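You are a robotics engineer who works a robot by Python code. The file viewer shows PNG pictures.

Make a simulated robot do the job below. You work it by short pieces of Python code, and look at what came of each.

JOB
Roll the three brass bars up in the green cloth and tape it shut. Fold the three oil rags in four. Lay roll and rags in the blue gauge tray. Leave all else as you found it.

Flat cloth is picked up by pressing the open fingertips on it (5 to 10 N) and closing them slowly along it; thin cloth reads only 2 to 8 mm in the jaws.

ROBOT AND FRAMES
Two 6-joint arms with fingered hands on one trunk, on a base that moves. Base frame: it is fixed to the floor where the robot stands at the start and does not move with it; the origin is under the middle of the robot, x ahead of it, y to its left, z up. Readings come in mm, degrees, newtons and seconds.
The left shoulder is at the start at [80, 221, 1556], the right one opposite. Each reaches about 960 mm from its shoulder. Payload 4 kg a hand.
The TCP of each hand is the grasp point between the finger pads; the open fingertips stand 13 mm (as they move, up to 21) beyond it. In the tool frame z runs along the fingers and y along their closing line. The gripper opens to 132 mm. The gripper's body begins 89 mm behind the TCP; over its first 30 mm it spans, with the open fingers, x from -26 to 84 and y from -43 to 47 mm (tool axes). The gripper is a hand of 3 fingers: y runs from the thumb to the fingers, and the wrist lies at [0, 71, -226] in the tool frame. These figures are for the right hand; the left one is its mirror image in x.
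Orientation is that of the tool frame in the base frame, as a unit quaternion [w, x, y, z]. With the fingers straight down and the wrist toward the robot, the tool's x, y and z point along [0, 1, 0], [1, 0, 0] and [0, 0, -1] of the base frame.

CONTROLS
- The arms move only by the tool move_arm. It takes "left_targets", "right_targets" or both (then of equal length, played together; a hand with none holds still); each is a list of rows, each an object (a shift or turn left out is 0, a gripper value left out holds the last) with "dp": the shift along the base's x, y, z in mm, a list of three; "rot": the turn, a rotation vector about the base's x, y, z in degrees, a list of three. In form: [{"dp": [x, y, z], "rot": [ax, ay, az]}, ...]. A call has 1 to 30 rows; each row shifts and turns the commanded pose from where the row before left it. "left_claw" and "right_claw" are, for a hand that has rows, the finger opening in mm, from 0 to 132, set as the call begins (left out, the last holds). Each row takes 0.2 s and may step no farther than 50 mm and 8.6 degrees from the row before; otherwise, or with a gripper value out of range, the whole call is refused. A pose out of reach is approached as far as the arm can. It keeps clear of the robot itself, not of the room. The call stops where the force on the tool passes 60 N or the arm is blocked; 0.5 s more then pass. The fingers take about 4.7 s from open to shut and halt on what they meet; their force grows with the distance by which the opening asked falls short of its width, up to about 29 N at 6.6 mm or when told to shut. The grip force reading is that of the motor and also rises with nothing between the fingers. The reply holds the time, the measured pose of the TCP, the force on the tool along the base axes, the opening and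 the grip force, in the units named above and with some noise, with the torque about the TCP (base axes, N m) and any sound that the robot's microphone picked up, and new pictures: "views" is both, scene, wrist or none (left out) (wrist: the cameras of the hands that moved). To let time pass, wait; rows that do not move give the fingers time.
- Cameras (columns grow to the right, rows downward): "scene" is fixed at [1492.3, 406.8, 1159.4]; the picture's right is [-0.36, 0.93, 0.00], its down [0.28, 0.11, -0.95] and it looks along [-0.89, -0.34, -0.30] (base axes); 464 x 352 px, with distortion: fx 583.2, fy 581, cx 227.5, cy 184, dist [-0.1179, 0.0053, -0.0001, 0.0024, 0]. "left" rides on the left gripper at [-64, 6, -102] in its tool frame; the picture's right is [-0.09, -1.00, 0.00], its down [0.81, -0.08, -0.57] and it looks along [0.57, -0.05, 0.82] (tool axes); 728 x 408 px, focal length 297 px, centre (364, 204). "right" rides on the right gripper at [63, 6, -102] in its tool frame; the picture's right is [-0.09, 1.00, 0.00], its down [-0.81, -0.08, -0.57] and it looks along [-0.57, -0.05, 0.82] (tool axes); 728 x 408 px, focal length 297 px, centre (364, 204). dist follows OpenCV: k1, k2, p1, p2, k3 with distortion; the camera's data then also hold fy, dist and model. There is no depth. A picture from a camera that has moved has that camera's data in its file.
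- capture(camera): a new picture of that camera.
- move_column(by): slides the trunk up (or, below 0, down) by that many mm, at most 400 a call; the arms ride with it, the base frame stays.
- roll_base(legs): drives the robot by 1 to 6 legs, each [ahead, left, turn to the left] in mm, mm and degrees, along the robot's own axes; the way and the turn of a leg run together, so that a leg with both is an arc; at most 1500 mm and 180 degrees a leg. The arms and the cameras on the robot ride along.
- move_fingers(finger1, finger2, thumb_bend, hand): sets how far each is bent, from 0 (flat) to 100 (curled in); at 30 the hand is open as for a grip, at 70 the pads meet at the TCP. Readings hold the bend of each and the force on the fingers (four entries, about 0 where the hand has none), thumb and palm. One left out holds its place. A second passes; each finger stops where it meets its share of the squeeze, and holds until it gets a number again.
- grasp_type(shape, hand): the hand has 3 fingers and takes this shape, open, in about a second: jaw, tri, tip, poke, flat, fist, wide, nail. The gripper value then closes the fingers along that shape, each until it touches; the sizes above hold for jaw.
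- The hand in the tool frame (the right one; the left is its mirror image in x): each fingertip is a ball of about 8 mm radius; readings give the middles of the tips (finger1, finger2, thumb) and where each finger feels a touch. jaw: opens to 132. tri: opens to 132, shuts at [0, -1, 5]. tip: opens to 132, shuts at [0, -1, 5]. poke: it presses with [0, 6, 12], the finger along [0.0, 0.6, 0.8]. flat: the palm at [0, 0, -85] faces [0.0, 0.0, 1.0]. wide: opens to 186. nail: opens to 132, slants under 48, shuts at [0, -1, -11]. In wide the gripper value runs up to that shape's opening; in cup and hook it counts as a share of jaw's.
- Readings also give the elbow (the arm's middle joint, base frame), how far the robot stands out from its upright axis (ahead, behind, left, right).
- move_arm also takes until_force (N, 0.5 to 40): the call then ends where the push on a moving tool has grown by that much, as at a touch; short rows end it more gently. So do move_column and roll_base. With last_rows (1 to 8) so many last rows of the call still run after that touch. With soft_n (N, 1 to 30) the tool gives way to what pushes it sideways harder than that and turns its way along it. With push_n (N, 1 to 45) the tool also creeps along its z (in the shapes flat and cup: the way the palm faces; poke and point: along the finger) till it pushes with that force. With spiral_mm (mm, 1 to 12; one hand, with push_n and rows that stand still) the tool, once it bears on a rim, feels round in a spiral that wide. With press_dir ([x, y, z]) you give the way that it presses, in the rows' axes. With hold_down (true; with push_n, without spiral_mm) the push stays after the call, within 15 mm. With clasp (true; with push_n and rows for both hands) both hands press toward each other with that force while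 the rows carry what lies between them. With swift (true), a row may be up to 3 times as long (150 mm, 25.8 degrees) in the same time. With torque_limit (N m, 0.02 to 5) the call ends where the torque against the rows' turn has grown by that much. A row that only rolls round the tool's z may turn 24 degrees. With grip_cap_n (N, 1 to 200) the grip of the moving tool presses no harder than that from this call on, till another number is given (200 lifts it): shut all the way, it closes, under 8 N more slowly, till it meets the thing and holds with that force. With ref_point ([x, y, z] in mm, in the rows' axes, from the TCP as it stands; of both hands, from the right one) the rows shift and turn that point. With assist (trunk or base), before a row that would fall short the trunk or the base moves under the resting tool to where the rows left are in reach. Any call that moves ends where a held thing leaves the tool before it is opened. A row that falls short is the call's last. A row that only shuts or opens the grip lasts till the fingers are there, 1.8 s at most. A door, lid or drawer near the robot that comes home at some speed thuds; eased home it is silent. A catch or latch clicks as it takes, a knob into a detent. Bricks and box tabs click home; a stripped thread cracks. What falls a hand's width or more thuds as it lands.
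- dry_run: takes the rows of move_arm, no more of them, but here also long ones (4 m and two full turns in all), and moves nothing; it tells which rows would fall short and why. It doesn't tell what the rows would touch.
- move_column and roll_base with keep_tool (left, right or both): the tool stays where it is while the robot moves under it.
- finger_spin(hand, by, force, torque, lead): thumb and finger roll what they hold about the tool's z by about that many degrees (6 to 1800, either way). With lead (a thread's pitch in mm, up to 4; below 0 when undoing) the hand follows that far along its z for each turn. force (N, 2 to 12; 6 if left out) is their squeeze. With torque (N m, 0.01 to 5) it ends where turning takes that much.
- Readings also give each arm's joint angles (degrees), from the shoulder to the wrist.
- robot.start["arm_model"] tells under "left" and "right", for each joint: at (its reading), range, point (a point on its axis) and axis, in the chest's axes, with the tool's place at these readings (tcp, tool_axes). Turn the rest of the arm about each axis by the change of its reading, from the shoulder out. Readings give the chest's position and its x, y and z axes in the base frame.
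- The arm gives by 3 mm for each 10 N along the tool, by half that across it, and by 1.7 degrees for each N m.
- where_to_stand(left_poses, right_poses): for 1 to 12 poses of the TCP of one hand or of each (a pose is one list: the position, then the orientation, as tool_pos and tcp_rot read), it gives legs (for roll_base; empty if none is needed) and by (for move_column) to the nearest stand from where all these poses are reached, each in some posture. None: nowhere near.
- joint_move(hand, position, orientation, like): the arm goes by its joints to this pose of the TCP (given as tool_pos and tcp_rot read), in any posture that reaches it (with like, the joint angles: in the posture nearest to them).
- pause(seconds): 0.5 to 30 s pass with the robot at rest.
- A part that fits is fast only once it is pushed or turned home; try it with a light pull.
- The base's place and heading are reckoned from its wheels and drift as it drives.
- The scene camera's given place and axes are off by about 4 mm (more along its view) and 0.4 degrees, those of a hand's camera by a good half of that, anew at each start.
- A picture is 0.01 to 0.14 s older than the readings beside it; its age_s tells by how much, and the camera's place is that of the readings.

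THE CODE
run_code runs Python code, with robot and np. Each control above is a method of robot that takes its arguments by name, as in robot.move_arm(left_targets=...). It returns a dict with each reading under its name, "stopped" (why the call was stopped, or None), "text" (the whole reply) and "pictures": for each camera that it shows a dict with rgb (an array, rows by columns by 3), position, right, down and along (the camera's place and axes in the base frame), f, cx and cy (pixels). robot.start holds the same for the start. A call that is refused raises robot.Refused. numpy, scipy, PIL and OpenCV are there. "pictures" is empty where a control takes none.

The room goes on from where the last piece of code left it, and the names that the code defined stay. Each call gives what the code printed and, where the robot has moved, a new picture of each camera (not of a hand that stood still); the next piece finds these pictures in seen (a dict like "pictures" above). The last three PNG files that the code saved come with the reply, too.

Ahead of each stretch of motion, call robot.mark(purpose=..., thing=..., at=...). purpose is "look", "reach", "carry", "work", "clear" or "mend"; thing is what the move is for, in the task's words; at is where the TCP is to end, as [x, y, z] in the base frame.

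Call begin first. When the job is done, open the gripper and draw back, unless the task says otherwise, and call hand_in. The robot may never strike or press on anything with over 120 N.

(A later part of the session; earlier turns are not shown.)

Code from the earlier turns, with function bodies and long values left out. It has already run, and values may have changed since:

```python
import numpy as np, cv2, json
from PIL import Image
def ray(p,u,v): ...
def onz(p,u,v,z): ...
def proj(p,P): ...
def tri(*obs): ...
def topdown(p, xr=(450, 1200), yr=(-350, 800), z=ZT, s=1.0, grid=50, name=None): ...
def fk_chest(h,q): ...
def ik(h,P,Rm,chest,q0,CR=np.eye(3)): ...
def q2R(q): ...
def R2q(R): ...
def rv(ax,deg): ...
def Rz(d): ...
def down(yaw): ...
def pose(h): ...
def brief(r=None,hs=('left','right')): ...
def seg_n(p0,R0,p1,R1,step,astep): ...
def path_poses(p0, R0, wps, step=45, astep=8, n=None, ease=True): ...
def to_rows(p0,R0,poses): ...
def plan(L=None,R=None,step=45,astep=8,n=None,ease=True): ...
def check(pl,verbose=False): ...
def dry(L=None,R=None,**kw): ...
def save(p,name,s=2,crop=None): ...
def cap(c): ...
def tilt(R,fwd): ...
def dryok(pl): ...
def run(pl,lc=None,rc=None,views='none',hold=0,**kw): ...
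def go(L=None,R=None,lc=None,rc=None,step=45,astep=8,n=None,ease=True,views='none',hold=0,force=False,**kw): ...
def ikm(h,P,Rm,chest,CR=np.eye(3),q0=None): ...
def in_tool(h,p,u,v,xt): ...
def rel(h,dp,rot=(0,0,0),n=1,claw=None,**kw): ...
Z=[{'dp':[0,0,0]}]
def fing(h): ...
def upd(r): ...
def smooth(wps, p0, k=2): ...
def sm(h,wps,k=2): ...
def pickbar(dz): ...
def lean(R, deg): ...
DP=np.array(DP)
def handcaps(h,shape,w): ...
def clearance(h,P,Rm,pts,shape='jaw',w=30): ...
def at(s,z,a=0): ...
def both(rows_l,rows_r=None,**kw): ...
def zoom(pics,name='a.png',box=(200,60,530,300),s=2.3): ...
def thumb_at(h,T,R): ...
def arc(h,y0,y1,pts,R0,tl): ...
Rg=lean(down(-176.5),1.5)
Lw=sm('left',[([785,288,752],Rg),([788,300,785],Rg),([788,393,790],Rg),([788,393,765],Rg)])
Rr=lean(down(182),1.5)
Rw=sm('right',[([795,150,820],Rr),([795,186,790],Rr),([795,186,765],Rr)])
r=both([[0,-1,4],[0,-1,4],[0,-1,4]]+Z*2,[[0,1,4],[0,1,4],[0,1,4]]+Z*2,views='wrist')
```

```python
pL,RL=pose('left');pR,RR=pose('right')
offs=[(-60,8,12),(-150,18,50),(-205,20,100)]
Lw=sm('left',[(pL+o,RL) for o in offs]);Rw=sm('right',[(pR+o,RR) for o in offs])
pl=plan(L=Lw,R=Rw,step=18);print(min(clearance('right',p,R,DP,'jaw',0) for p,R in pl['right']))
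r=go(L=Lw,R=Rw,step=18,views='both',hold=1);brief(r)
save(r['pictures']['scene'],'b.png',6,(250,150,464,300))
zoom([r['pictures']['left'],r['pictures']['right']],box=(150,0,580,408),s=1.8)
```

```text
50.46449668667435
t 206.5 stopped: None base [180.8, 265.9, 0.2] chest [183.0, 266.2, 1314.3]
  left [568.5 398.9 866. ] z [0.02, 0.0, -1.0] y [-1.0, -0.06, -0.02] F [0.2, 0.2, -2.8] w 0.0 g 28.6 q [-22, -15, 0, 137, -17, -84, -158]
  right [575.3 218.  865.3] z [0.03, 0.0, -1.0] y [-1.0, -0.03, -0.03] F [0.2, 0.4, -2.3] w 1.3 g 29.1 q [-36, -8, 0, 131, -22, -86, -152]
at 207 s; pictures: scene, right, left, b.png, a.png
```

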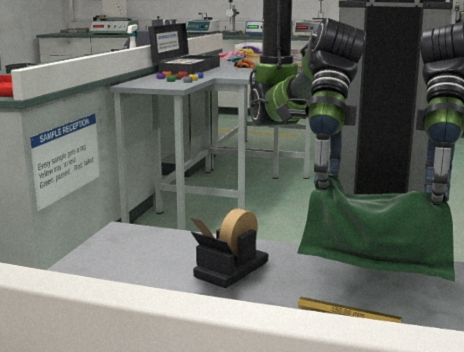

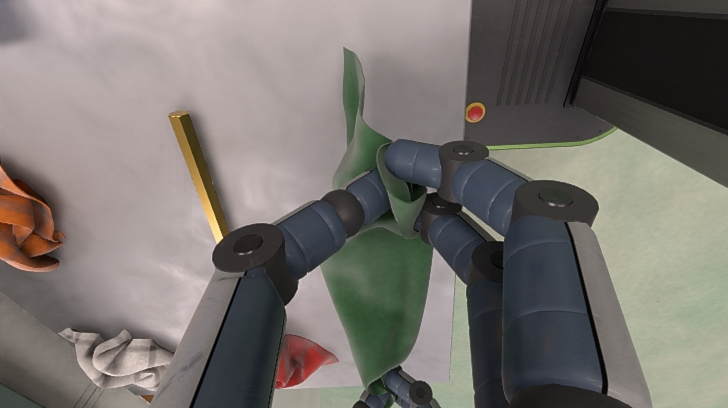

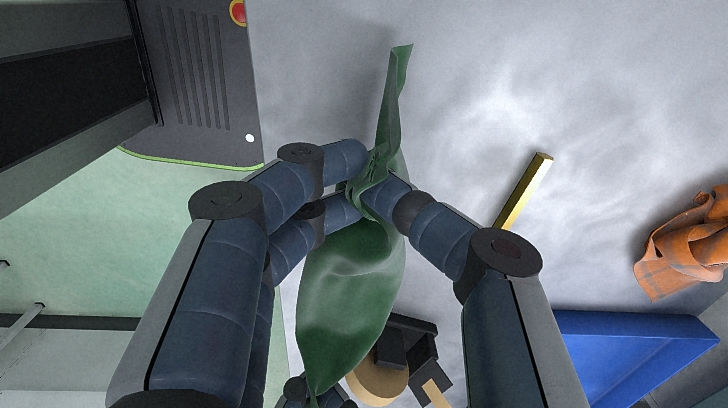

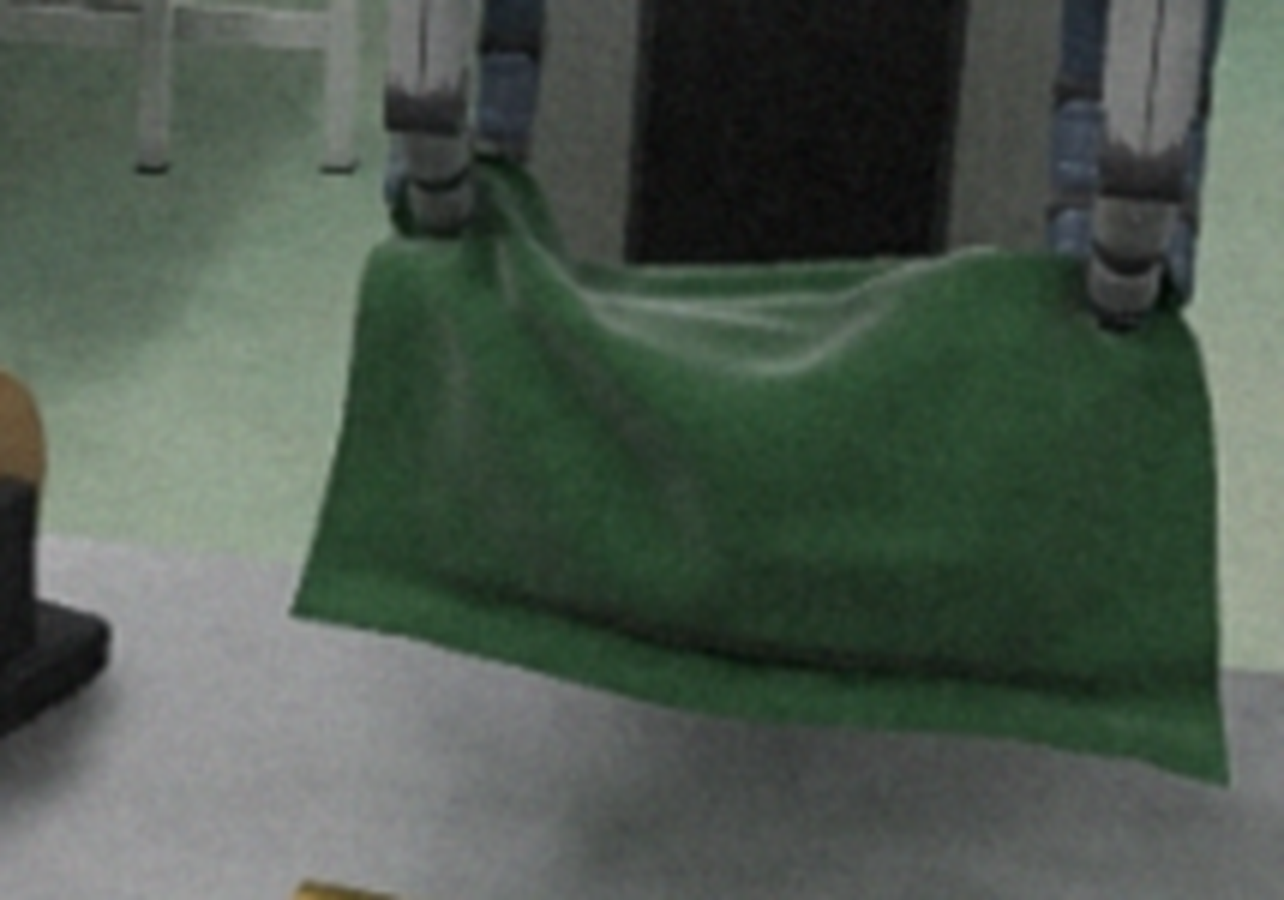

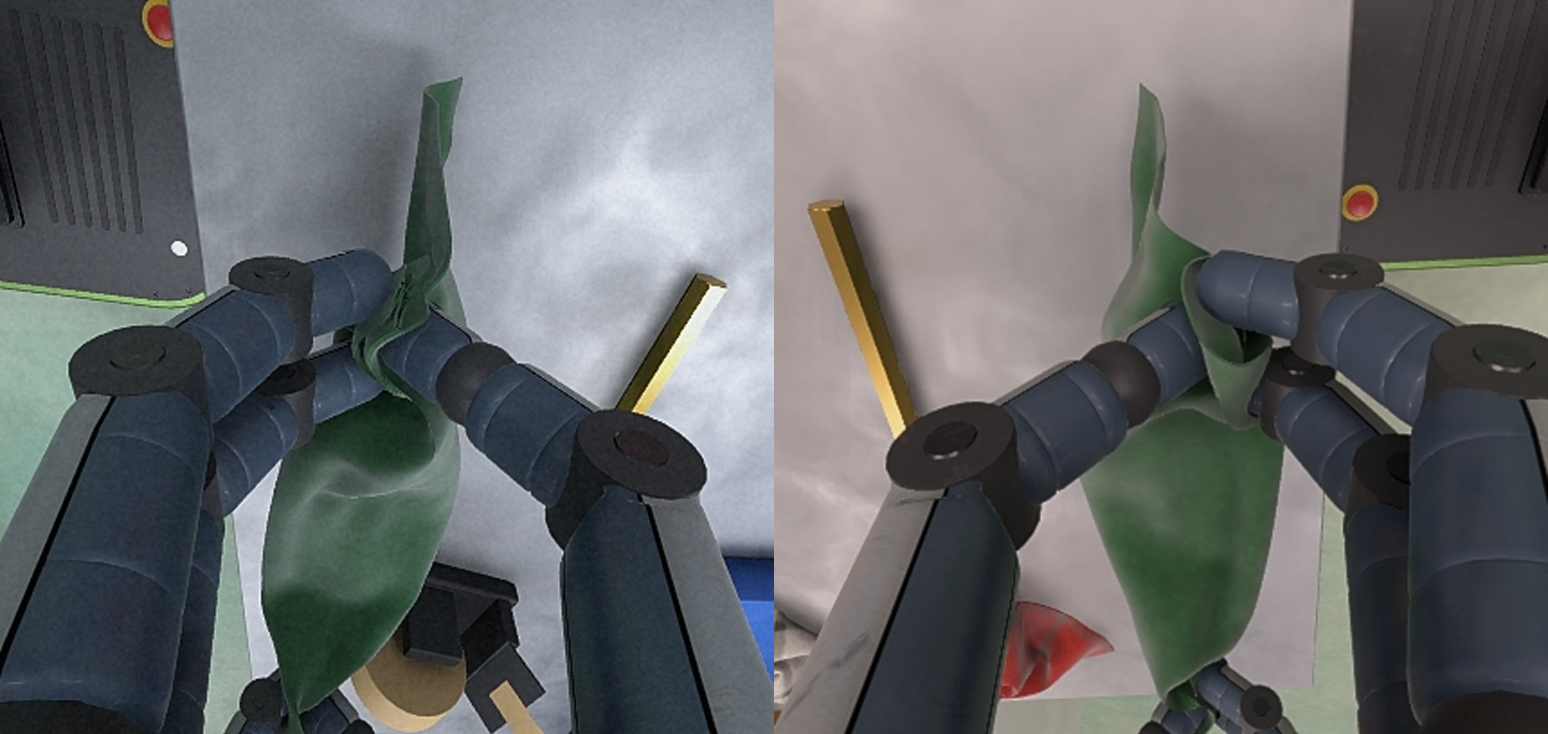

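```python
pL,RL=pose('left');pR,RR=pose('right')
robot.mark(purpose='work',thing='bars in the green cloth',at=[628,218,752])
offs=[(-28,0,-10),(-18,0,-30),(22,0,-58),(46,0,-85),(52,0,-100)]
Lw=sm('left',[(pL+o,RL) for o in offs]);Rw=sm('right',[(pR+o,RR) for o in offs])
pl=plan(L=Lw,R=Rw,step=12);print(min(clearance('right',p,R,DP,'jaw',0) for p,R in pl['right']))
r=go(L=Lw,R=Rw,step=12,views='both',hold=1);brief(r)
save(r['pictures']['scene'],'b.png',6,(250,190,464,335))
zoom([r['pictures']['left'],r['pictures']['right']],box=(150,0,580,408),s=1.8)
```

```text
45.275143805411645
t 210.4 stopped: None base [180.8, 265.9, 0.2] chest [183.6, 266.2, 1314.3]
  left [619.9 399.2 766.2] z [0.02, 0.0, -1.0] y [-1.0, -0.06, -0.02] F [0.2, 0.3, -2.2] w 0.0 g 29.0 q [-18, -12, 0, 117, -16, -66, -157]
  right [627.1 217.8 765.5] z [0.02, 0.0, -1.0] y [-1.0, -0.03, -0.02] F [-0.5, 0.2, -1.9] w 1.3 g 29.1 q [-31, -6, 0, 112, -20, -69, -150]
at 211 s; pictures: scene, right, left, b.png, a.png
```

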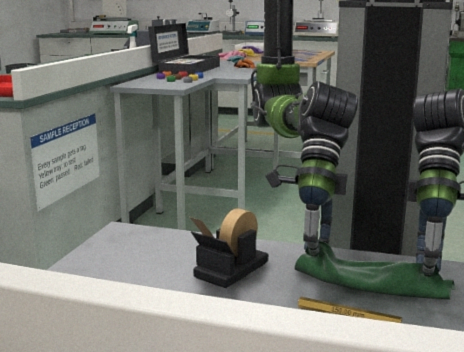

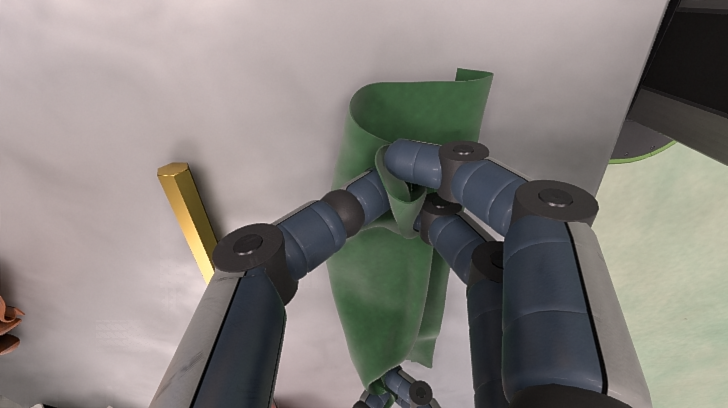

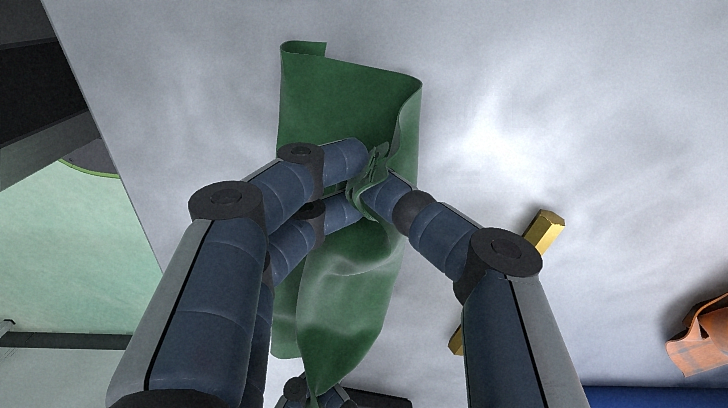

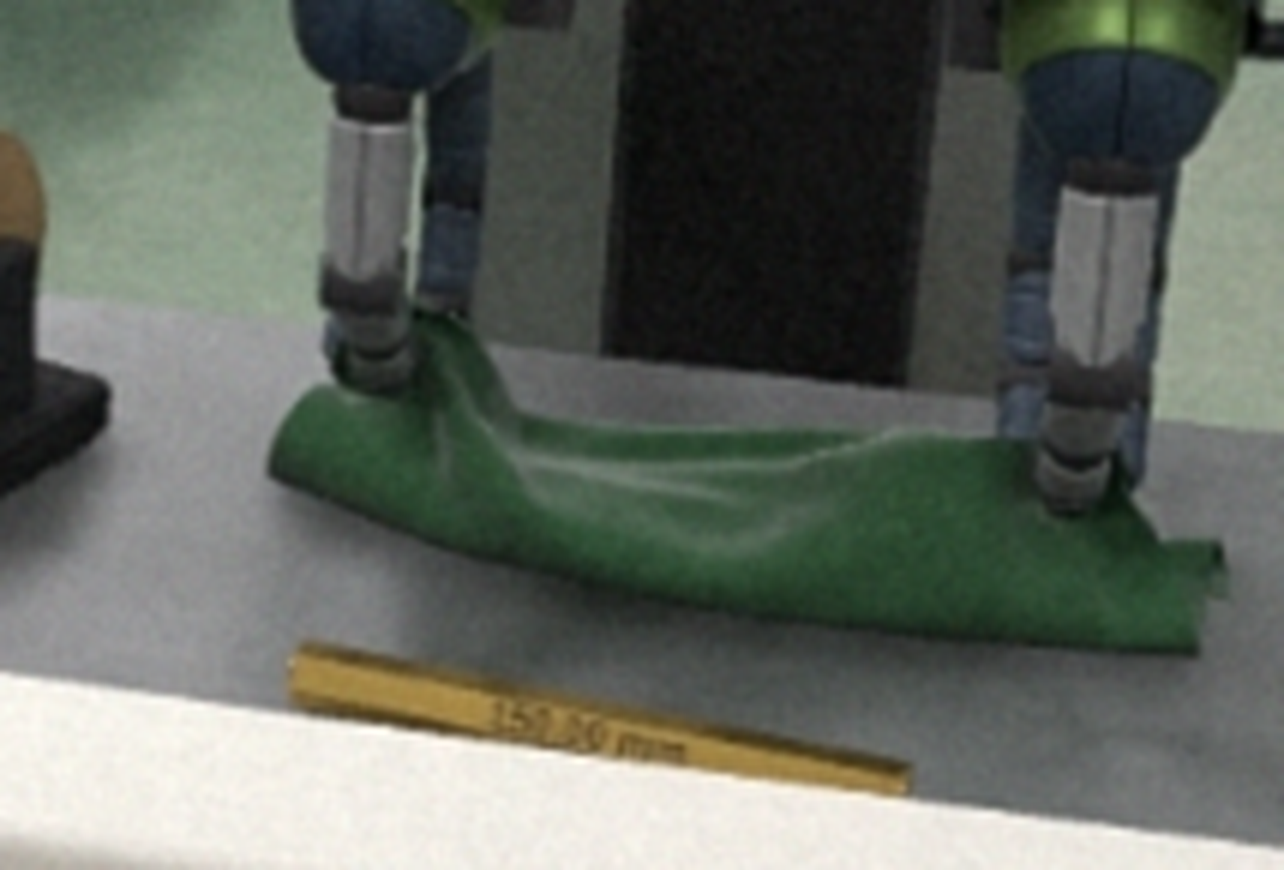

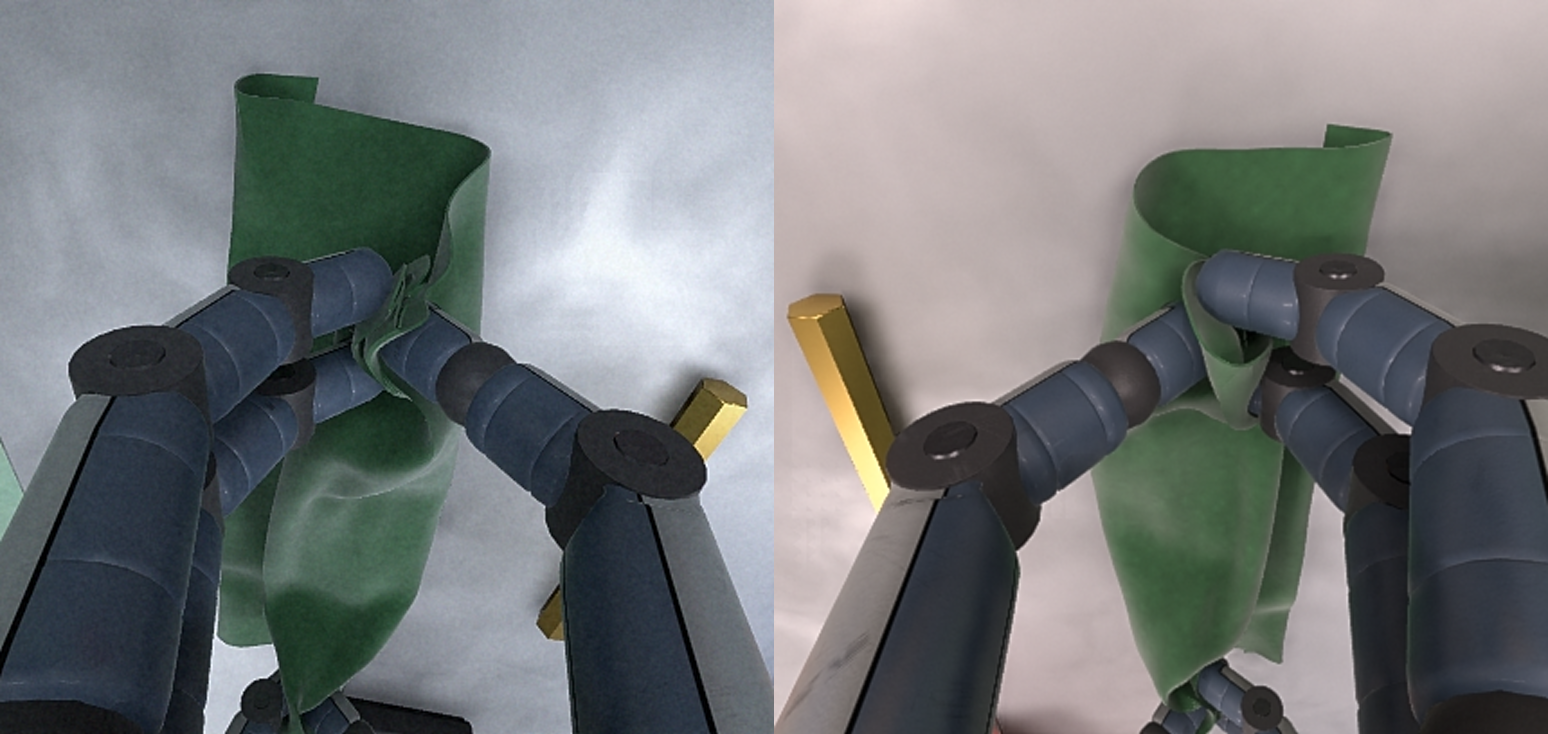

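```python
r=both([[8,0,0],[10,0,0],[10,0,-2],[6,0,-4]],views='wrist');brief(r)
zoom([r['pictures']['left'],r['pictures']['right']],box=(150,0,580,408),s=1.8)
```

```text
t 215.3 stopped: None base [180.8, 265.9, 0.2] chest [183.8, 266.2, 1314.4]
  left [654.3 399.1 760.6] z [0.02, 0.0, -1.0] y [-1.0, -0.06, -0.02] F [-0.6, 0.4, -0.3] w 0.0 g 29.6 q [-16, -8, 0, 112, -14, -65, -159]
  right [661.1 218.1 760.1] z [0.02, 0.0, -1.0] y [-1.0, -0.03, -0.02] F [-0.6, 0.2, -0.6] w 1.3 g 29.2 q [-28, -2, 0, 106, -18, -67, -153]
at 215 s; pictures: scene, right, left, a.png
```

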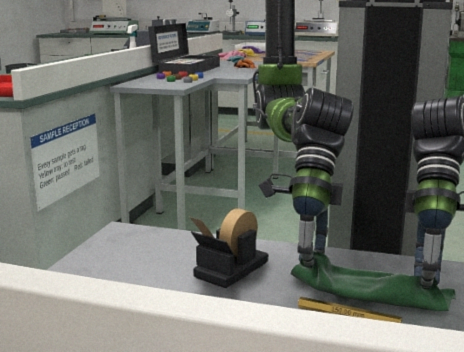

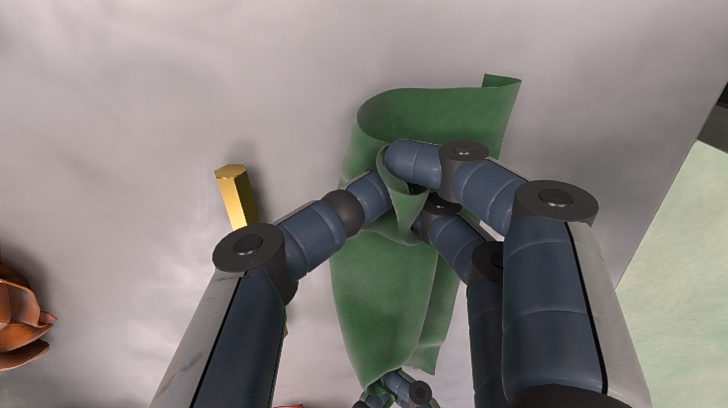

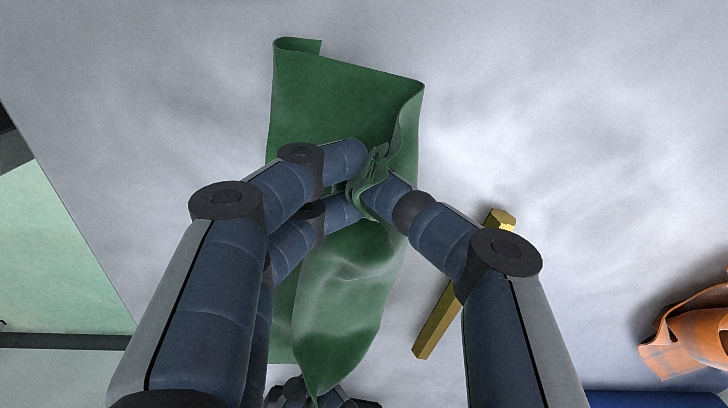

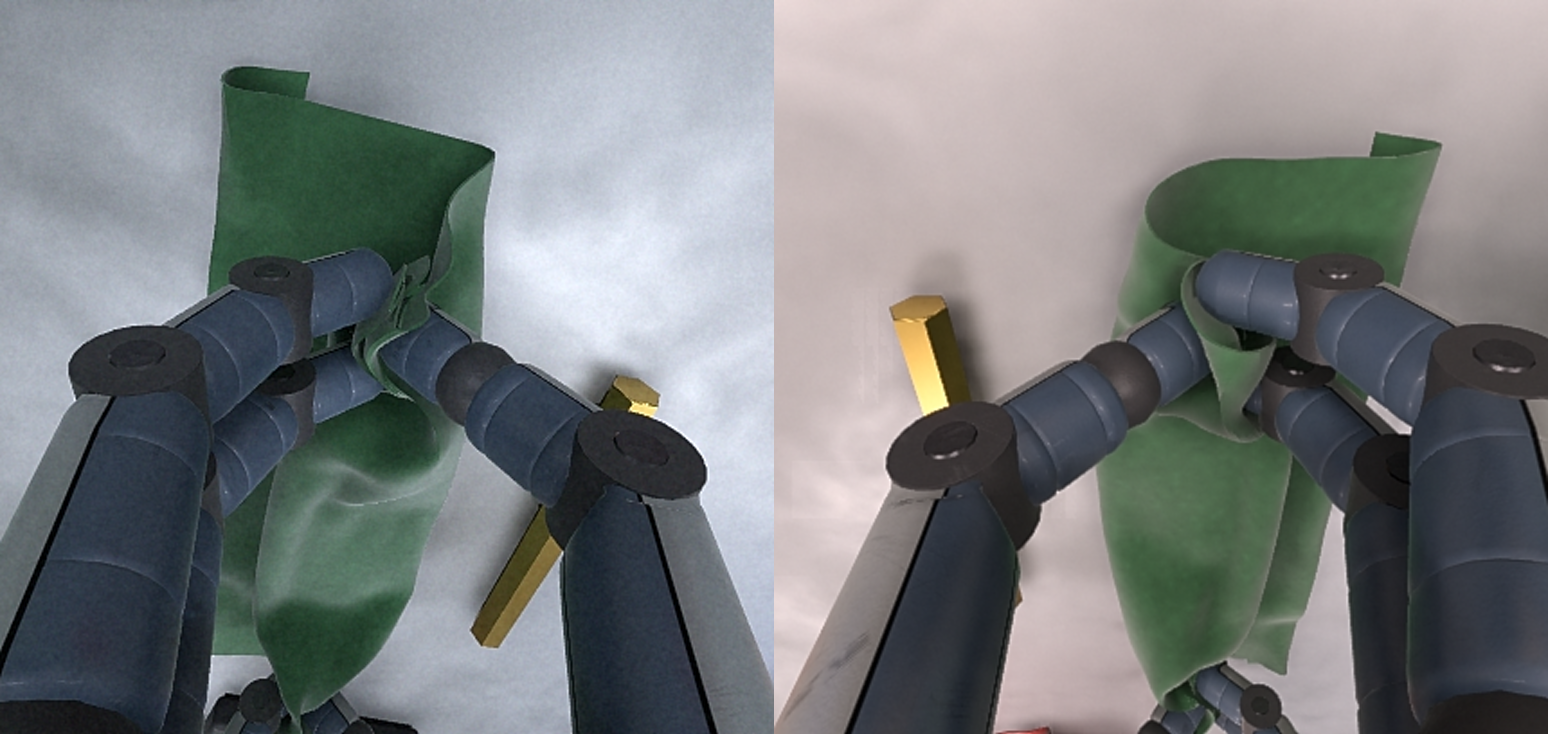

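```python
r=both([[0,3,-6],[0,4,-6]],[[0,-3,-6],[0,-4,-6]])
robot.mark(purpose='clear',thing='green cloth',at=[661,195,820])
r=both(Z*3+[[0,2,3],[0,4,10],[0,5,20],[0,5,25],[0,3,15]],Z*3+[[0,-2,3],[0,-3,10],[0,-4,20],[0,-4,25],[0,-2,15]],left_claw=36,right_claw=36,views='both');brief(r)
Image.fromarray(np.hstack([topdown(r['pictures'][h],(520,800),(130,480),z=730,s=2.2,grid=20) for h in('left','right')])).save('b.png')
zoom([r['pictures']['left'],r['pictures']['right']],box=(150,0,580,408),s=1.8)
save(r['pictures']['scene'],'c.png',6,(250,210,464,335))
```

```text
t 219.2 stopped: None base [180.8, 265.9, 0.2] chest [183.5, 266.2, 1314.3]
  left [654.4 425.  821. ] z [0.02, 0.0, -1.0] y [-1.0, -0.06, -0.02] F [0.2, 0.3, -0.2] w 35.5 g 0.1 q [-12, -6, 0, 121, -11, -74, -165]
  right [660.6 196.2 821.4] z [0.03, 0.0, -1.0] y [-1.0, -0.03, -0.03] F [0.1, 0.3, 0.1] w 35.8 g 0.0 q [-25, -2, 0, 116, -15, -76, -159]
at 219 s; pictures: scene, right, left, b.png, a.png, c.png
```

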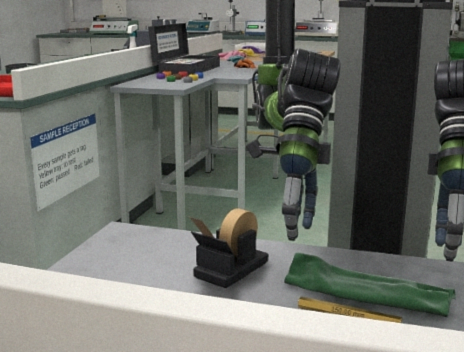

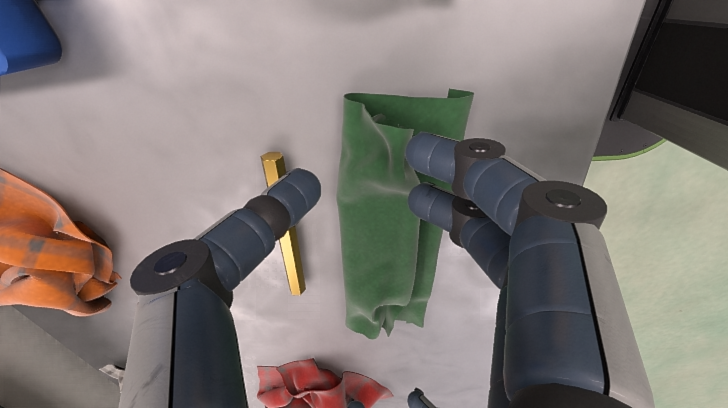

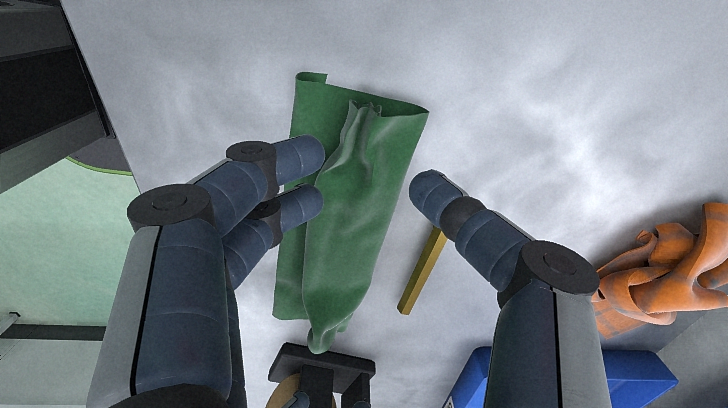

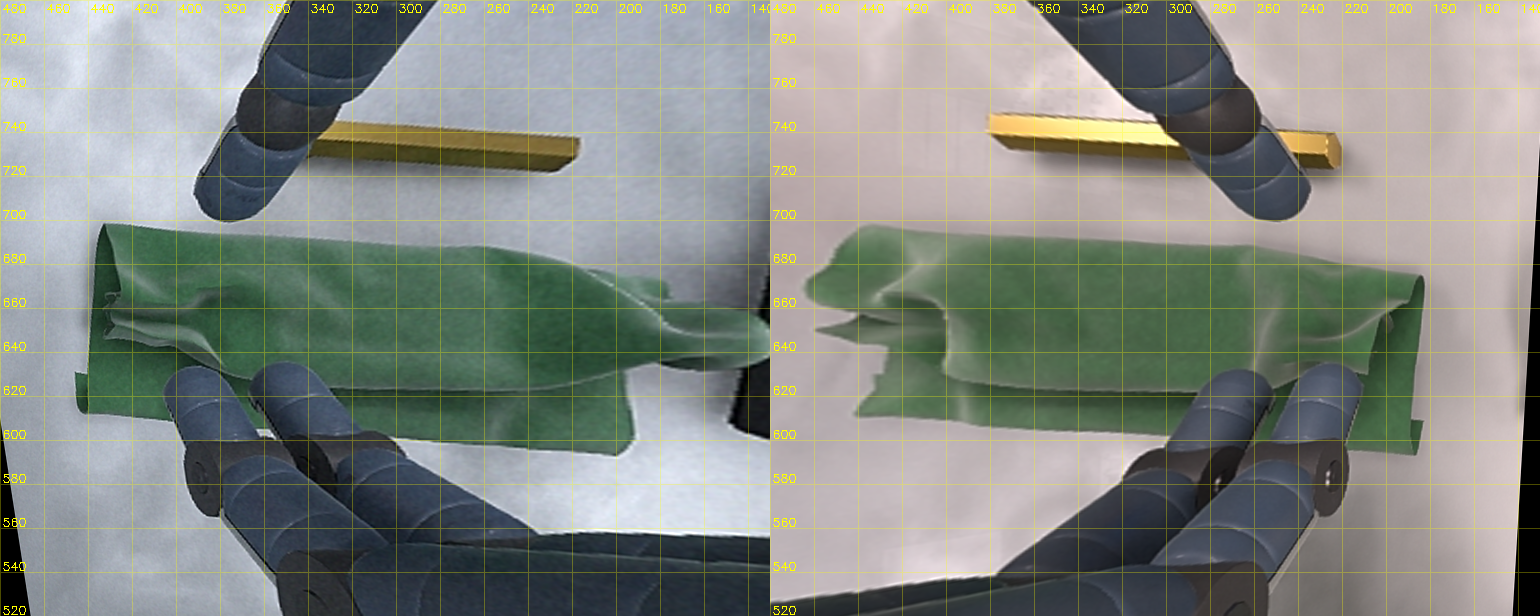

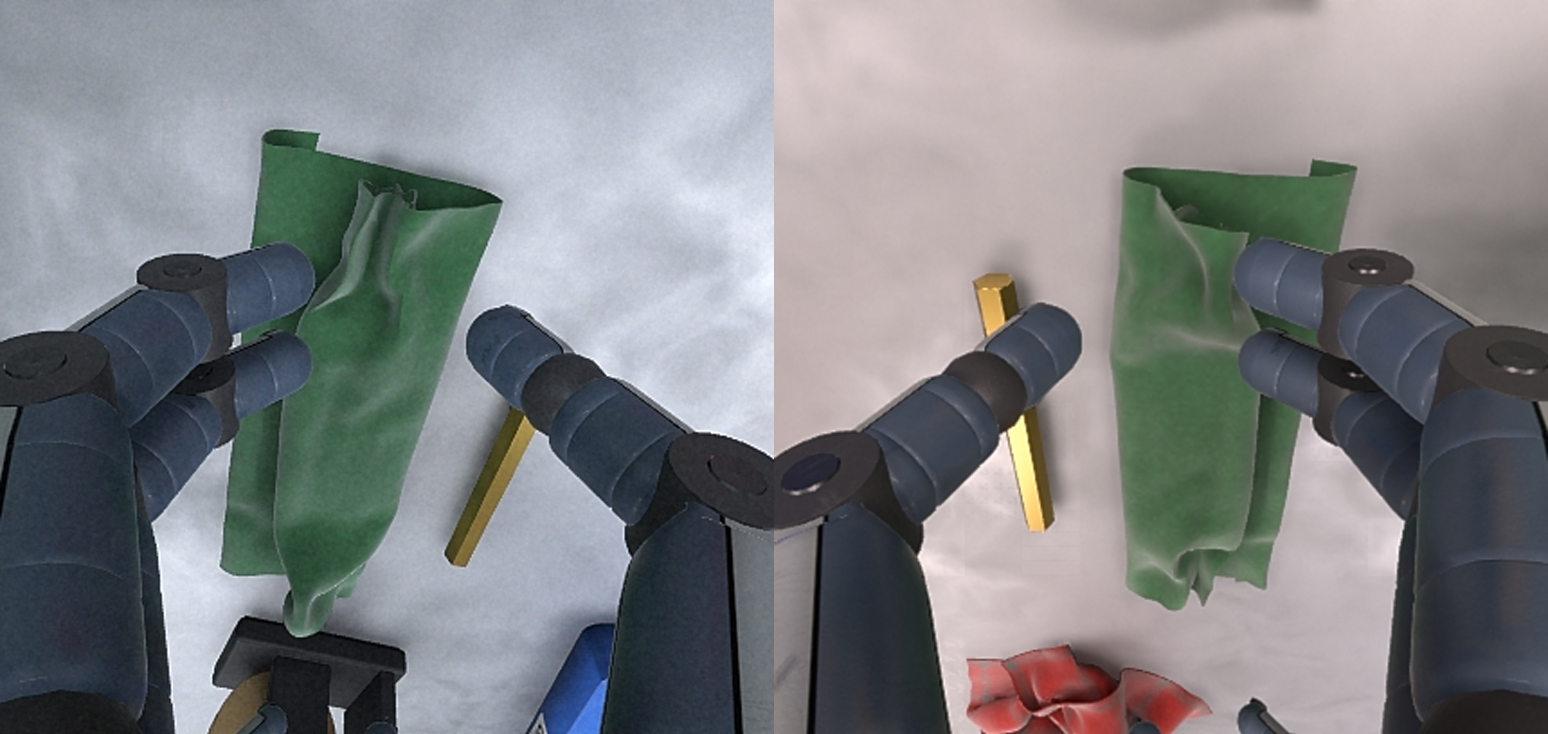

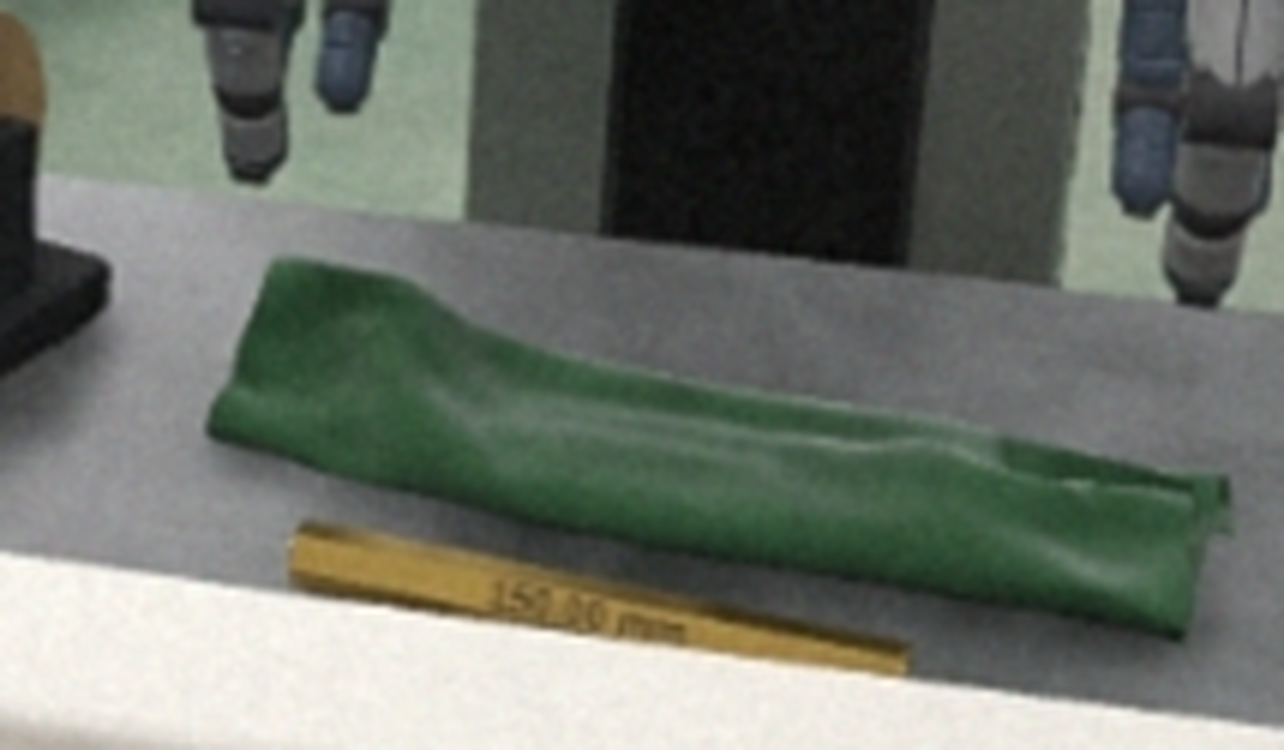

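```python
pr=r['pictures']
e1=tri((pr['right'],271.5,157),(pr['left'],404,313.5));print(e1)
a=onz(pr['right'],271,159,734);b=onz(pr['right'],294.5,294,734);print(a,b,np.linalg.norm(a-b))
d=(b-a)/np.linalg.norm(b-a);c=(a+b)/2;ang=np.degrees(np.arctan2(d[1],d[0]));print(c,ang)
robot.mark(purpose='mend',thing='fallen brass bar',at=[float(c[0]),float(c[1]),724])
r=upd(robot.grasp_type(shape='nail',hand='right'))
Ra=lean(down(90+ang),-12)
Rw=sm('right',[([715,280,830],lean(down(90+ang),-6)),([c[0]+4,c[1],790],Ra),([c[0]+3,c[1],755],Ra)])
Lw=[([620,470,830],down(-178))]
r=go(L=Lw,R=Rw,rc=26,lc=3,n=18,views='wrist');brief(r)
topdown(r['pictures']['right'],(620,820),(200,420),z=733,s=4,grid=20,name='a.png');
```

```text
(array([730.6, 223.1, 733.6]), [0.3, 0.3])
[730.8 224.4 734. ] [743.2 374.6 734. ] 150.6898639434073
[737.  299.5 734. ] 85.282551948951
DRY: ['left hand would fall short: row 16 (row 16: joint 6 at its end (1 is at the shoulder); short by 5.0 mm and 1.0 degrees; the last pose is in reach with the trunk moved by 150.0 mm; with assist the robot looks for a place from which the rows are in reach)']
  IK short left 13 [627. 461. 828.] [  -6.  -10.    0.  126.   -6.  -76. -172.] 2
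  IK short left 14 [625. 463. 829.] [  -6.  -10.    0.  126.   -6.  -76. -172.] 4
  IK short left 15 [623. 466. 829.] [  -6.  -10.    0.  126.   -6.  -76. -172.] 6
  IK short left 16 [621. 469. 830.] [  -5.  -11.    0.  127.   -6.  -76. -172.] 8
  IK short left 17 [620. 470. 830.] [  -5.  -11.    0.  127.   -6.  -76. -172.] 9
Traceback (most recent call last):
  File "code69", line 11, in <module>
    r=go(L=Lw,R=Rw,rc=26,lc=3,n=18,views='wrist');brief(r)
  File "code9", line 28, in go
    if not dryok(pl) and not force: check(pl); raise RuntimeError('IK')
                                               ^^^^^^^^^^^^^^^^^^^^^^^^
RuntimeError: IK
at 220 s; pictures: scene, right
```

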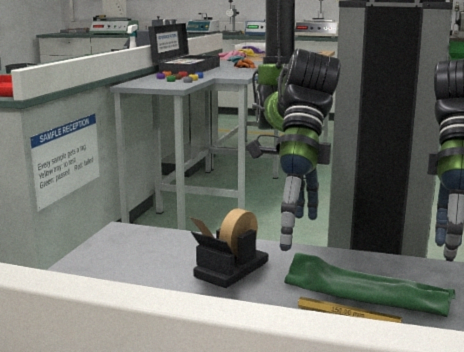

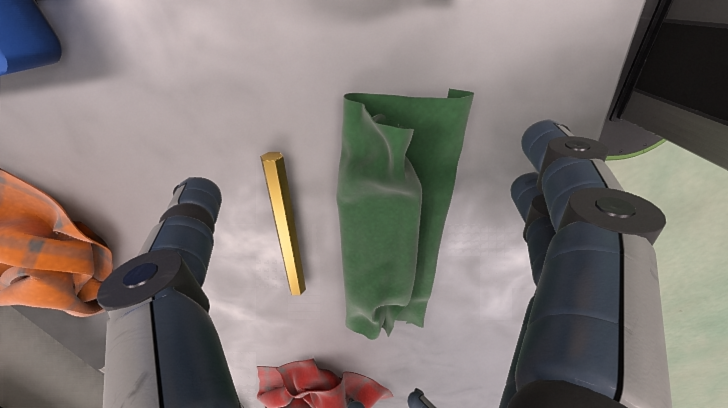

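```python
r=go(R=Rw,rc=26,n=18,views='wrist');brief(r)
topdown(r['pictures']['right'],(620,820),(200,420),z=733,s=4,grid=20,name='a.png');
```

```text
t 224.1 stopped: None base [180.8, 265.9, 0.2] chest [184.3, 266.7, 1314.4]
  left [654.5 425.1 820.9] z [0.02, 0.0, -1.0] y [-1.0, -0.06, -0.02] F [0.0, 0.5, -0.4] w 35.5 g 0.0 q [-12, -6, 0, 121, -11, -75, -165]
  right [740.7 299.5 755. ] z [-0.2, 0.02, -0.98] y [-0.98, 0.08, 0.21] F [-0.1, 0.8, 0.8] w 25.2 g 0.1 q [-30, 22, 0, 76, -16, -74, -145]
at 224 s; pictures: scene, right, a.png
```

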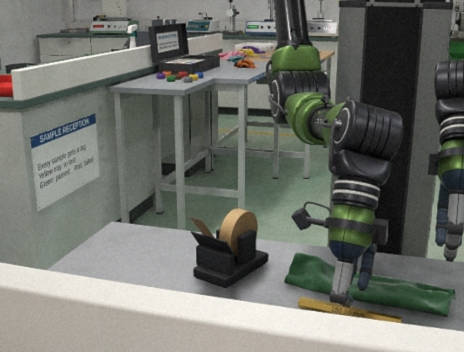

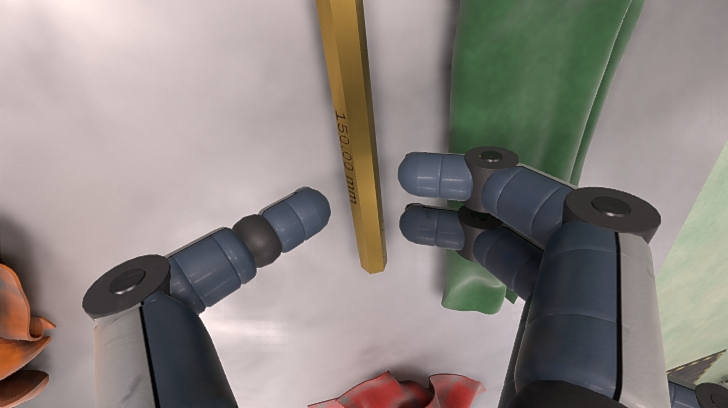

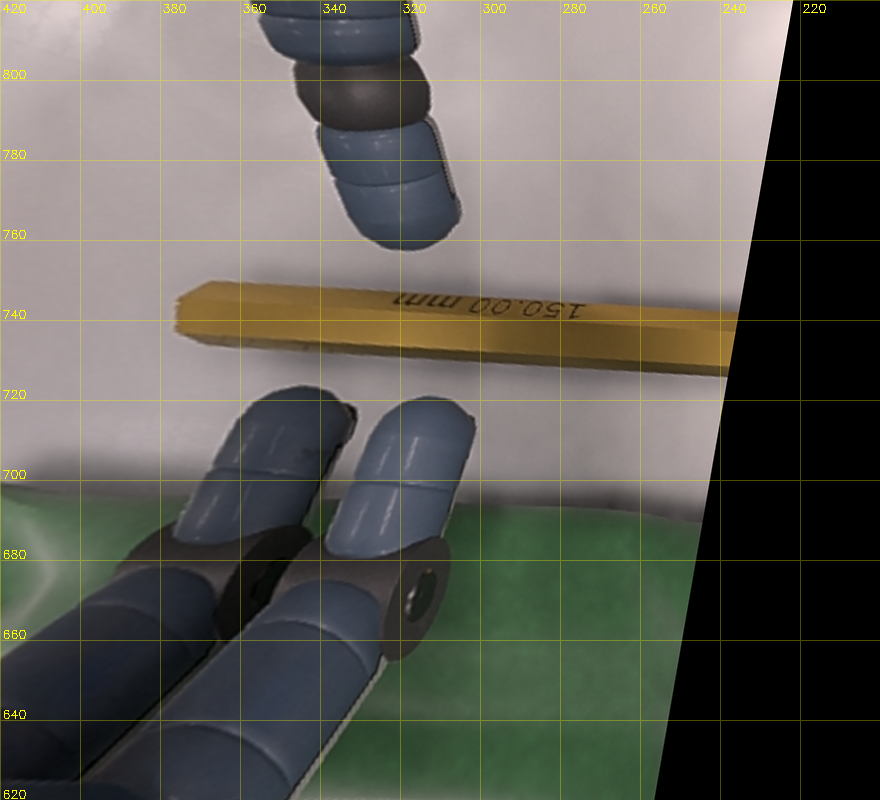

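```python
yaw=90+ang;n_=np.array([d[1],-d[0],0]);b0=np.array([738.5,299.5,0.])
def at(s,z): return b0+n_*s+[0,0,z]
w=[(at(0,740),Ra),(at(0,725),Ra),(at(16,722),lean(down(yaw),-3)),(at(32,722),lean(down(yaw),4)),(at(48,722.5),lean(down(yaw),10))]
r=go(R=w,step=10,astep=3)
r=upd(robot.move_arm(right_targets=Z*3,push_n=6))
r=upd(robot.move_arm(right_targets=Z*6,right_claw=0,grip_cap_n=16,push_n=5));brief(r,['right']);fing('right')
robot.mark(purpose='carry',thing='third brass bar',at=[790,200,770])
r=upd(robot.move_arm(right_targets=[{'dp':[0,0,3]},{'dp':[0,0,5]},{'dp':[0,0,7]},{'dp':[0,0,7]}],views='wrist'));brief(r,['right']);fing('right')
topdown(cap('left'),(540,840),(160,480),z=730,s=3,grid=20,name='a.png');
```

```text
>> ['right_touch: [-, [-11.5, 21.9, -2.2], -]']
t 231.1 stopped: None base [180.8, 265.9, 0.2] chest [183.6, 266.5, 1314.4]
  right [787.8 296.3 718.7] z [0.17, -0.02, -0.98] y [-0.98, 0.08, -0.17] F [0.9, -0.9, 5.5] w 13.3 g 16.0 q [-32, 18, 0, 72, -35, -52, -131]
   tips [[12.1, 15.3, -12.8], [-12.0, 14.9, -11.9], [0.1, -12.1, -12.6]] ff [5.0, 9.5, 0.0, 0.1, 13.8, 0.0] touch [[11.7, 11.8, -10.5], [-11.3, 8.7, -10.2], [-0.7, -6.0, -11.5]] T [0.06, 0.04, 0.02]
t 232.4 stopped: None base [180.8, 265.9, 0.2] chest [184.3, 266.7, 1314.3]
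  right [786.7 295.7 738.2] z [0.17, -0.02, -0.98] y [-0.98, 0.08, -0.17] F [0.0, -0.7, -2.6] w 10.3 g 15.7 q [-32, 17, 0, 76, -34, -55, -133]
   tips [[11.8, 15.2, -11.6], [-11.9, 12.6, -10.8], [-0.7, -10.3, -13.9]] ff [4.9, 7.3, 0.1, 0.1, 10.3, 0.0] touch [[14.8, 9.5, -6.2], [-8.1, 7.8, -6.1], [0.0, -4.3, -9.4]] T [0.09, -0.04, 0.0]
at 232 s; pictures: scene, right, a.png
```

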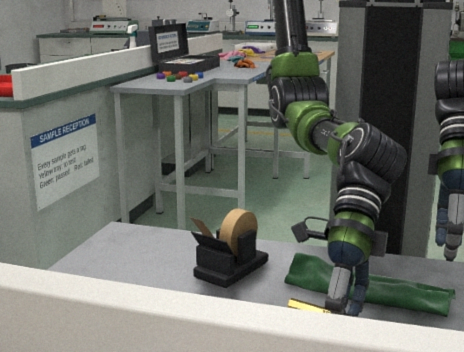

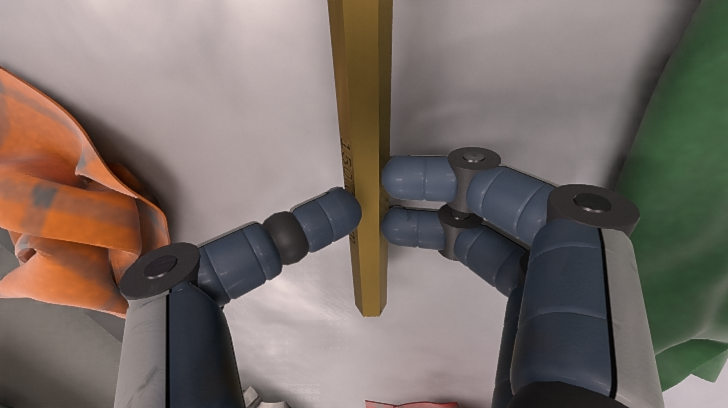

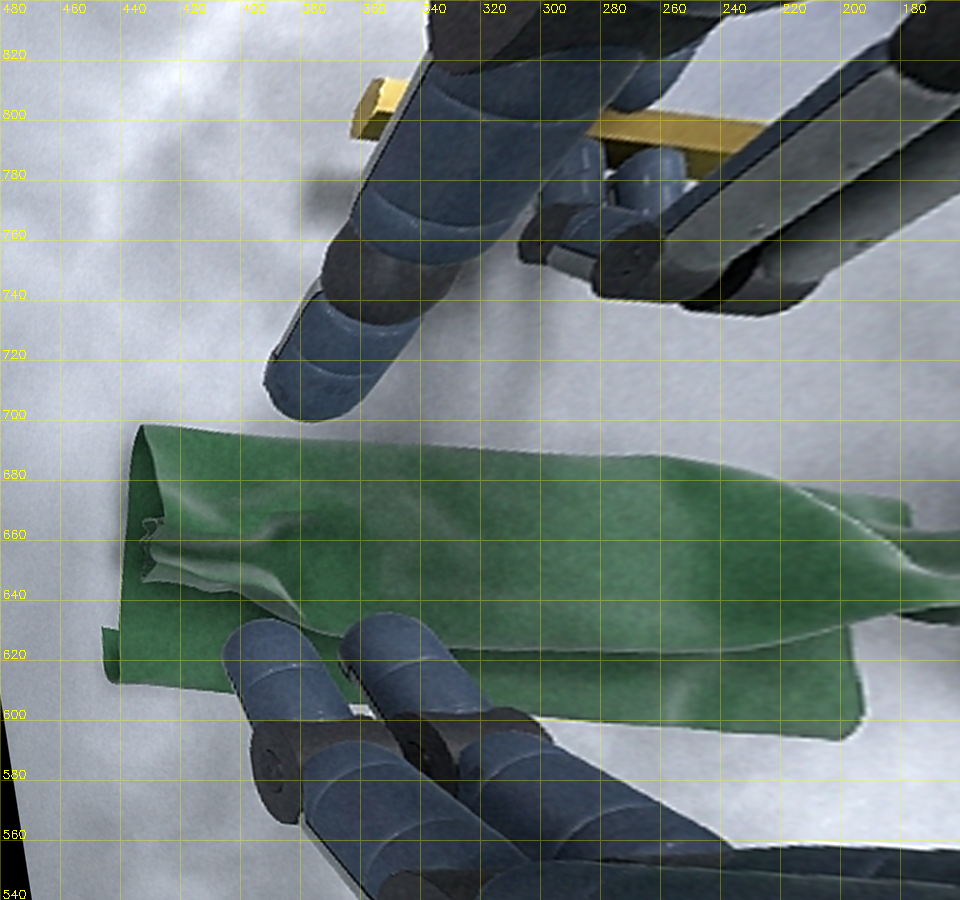

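```python
robot.mark(purpose='work',thing='green cloth',at=[641,309,737])
Rq=lean(down(-184),6)
r=go(R=[([800,230,758],None),([802,190,765],None)],L=sm('left',[([630,370,810],lean(down(-180),3)),([611,311,785],Rq),([611,311,762],Rq)]),lc=0,step=16)
r=go(L=[([611,311,742],None)],step=10)
r=upd(robot.move_arm(left_targets=Z*4,push_n=7));brief(r);fing('left')
a=cap('left')
xa=pose('left')[1][:,0]
r=upd(robot.move_arm(left_targets=[{'dp':[2.9,-0.2,0],'rot':[float(v) for v in -xa*0.4]}]*10+Z*2,left_claw=40,push_n=7,views='wrist'));brief(r);fing('left')
zoom([a,r['pictures']['left']],box=(150,0,580,408),s=1.8)
Image.fromarray(np.hstack([topdown(p,(540,820),(140,480),z=730,s=2.2,grid=20) for p in(r['pictures']['left'],cap('right'))])).save('b.png')
save(cap('scene'),'c.png',6,(250,210,464,335))
```

```text
>> ['right_touch: [[16.5, 9.3, -4.9], [-8.4, 8.3, -3.8], [0.7, -5.5, -10.1]]']
  >> ['right_touch: [[16.2, 8.7, -4.9], [-7.7, 7.8, -4.6], [-0.3, -5.2, -9.7]]']
t 237.6 stopped: None base [180.8, 265.9, 0.2] chest [184.1, 266.1, 1314.3]
  left [611.6 310.1 731.9] z [0.1, -0.01, -0.99] y [-0.99, 0.07, -0.1] F [-0.2, 0.4, 0.7] w 0.0 g 28.3 q [-34, -12, 0, 110, -25, -59, -145]
  right [802.4 189.7 764.9] z [0.17, -0.02, -0.99] y [-0.98, 0.08, -0.17] F [-0.2, 0.1, -2.5] w 9.5 g 15.6 q [-20, 12, 0, 88, -23, -55, -150]
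   tips [[-11.4, -1.4, 1.3], [13.5, -2.5, 2.6], [0.5, 0.2, -1.2]] ff [0.0, 0.0, 0.0, 0.0, 0.0, 0.1] touch None T [-0.06, 0.0, -0.01]
t 240.4 stopped: None base [180.8, 265.9, 0.2] chest [183.9, 266.0, 1314.4]
  left [641.2 308.2 734.8] z [0.04, -0.0, -1.0] y [-1.0, 0.07, -0.04] F [-1.2, 0.5, 3.2] w 13.3 g 0.8 q [-30, -6, 0, 105, -20, -62, -151]
  right [802.2 189.7 765.1] z [0.17, -0.02, -0.98] y [-0.98, 0.08, -0.17] F [0.0, 0.0, -2.2] w 9.0 g 15.4 q [-20, 12, 0, 88, -23, -55, -150]
   tips [[-11.4, 12.4, 4.8], [11.5, 14.2, 4.5], [0.3, -13.0, 2.6]] ff [0.0, 0.1, 0.0, 0.1, 0.1, 0.1] touch None T [-0.07, -0.05, -0.01]
at 240 s; pictures: scene, right, left, a.png, b.png, c.png
```

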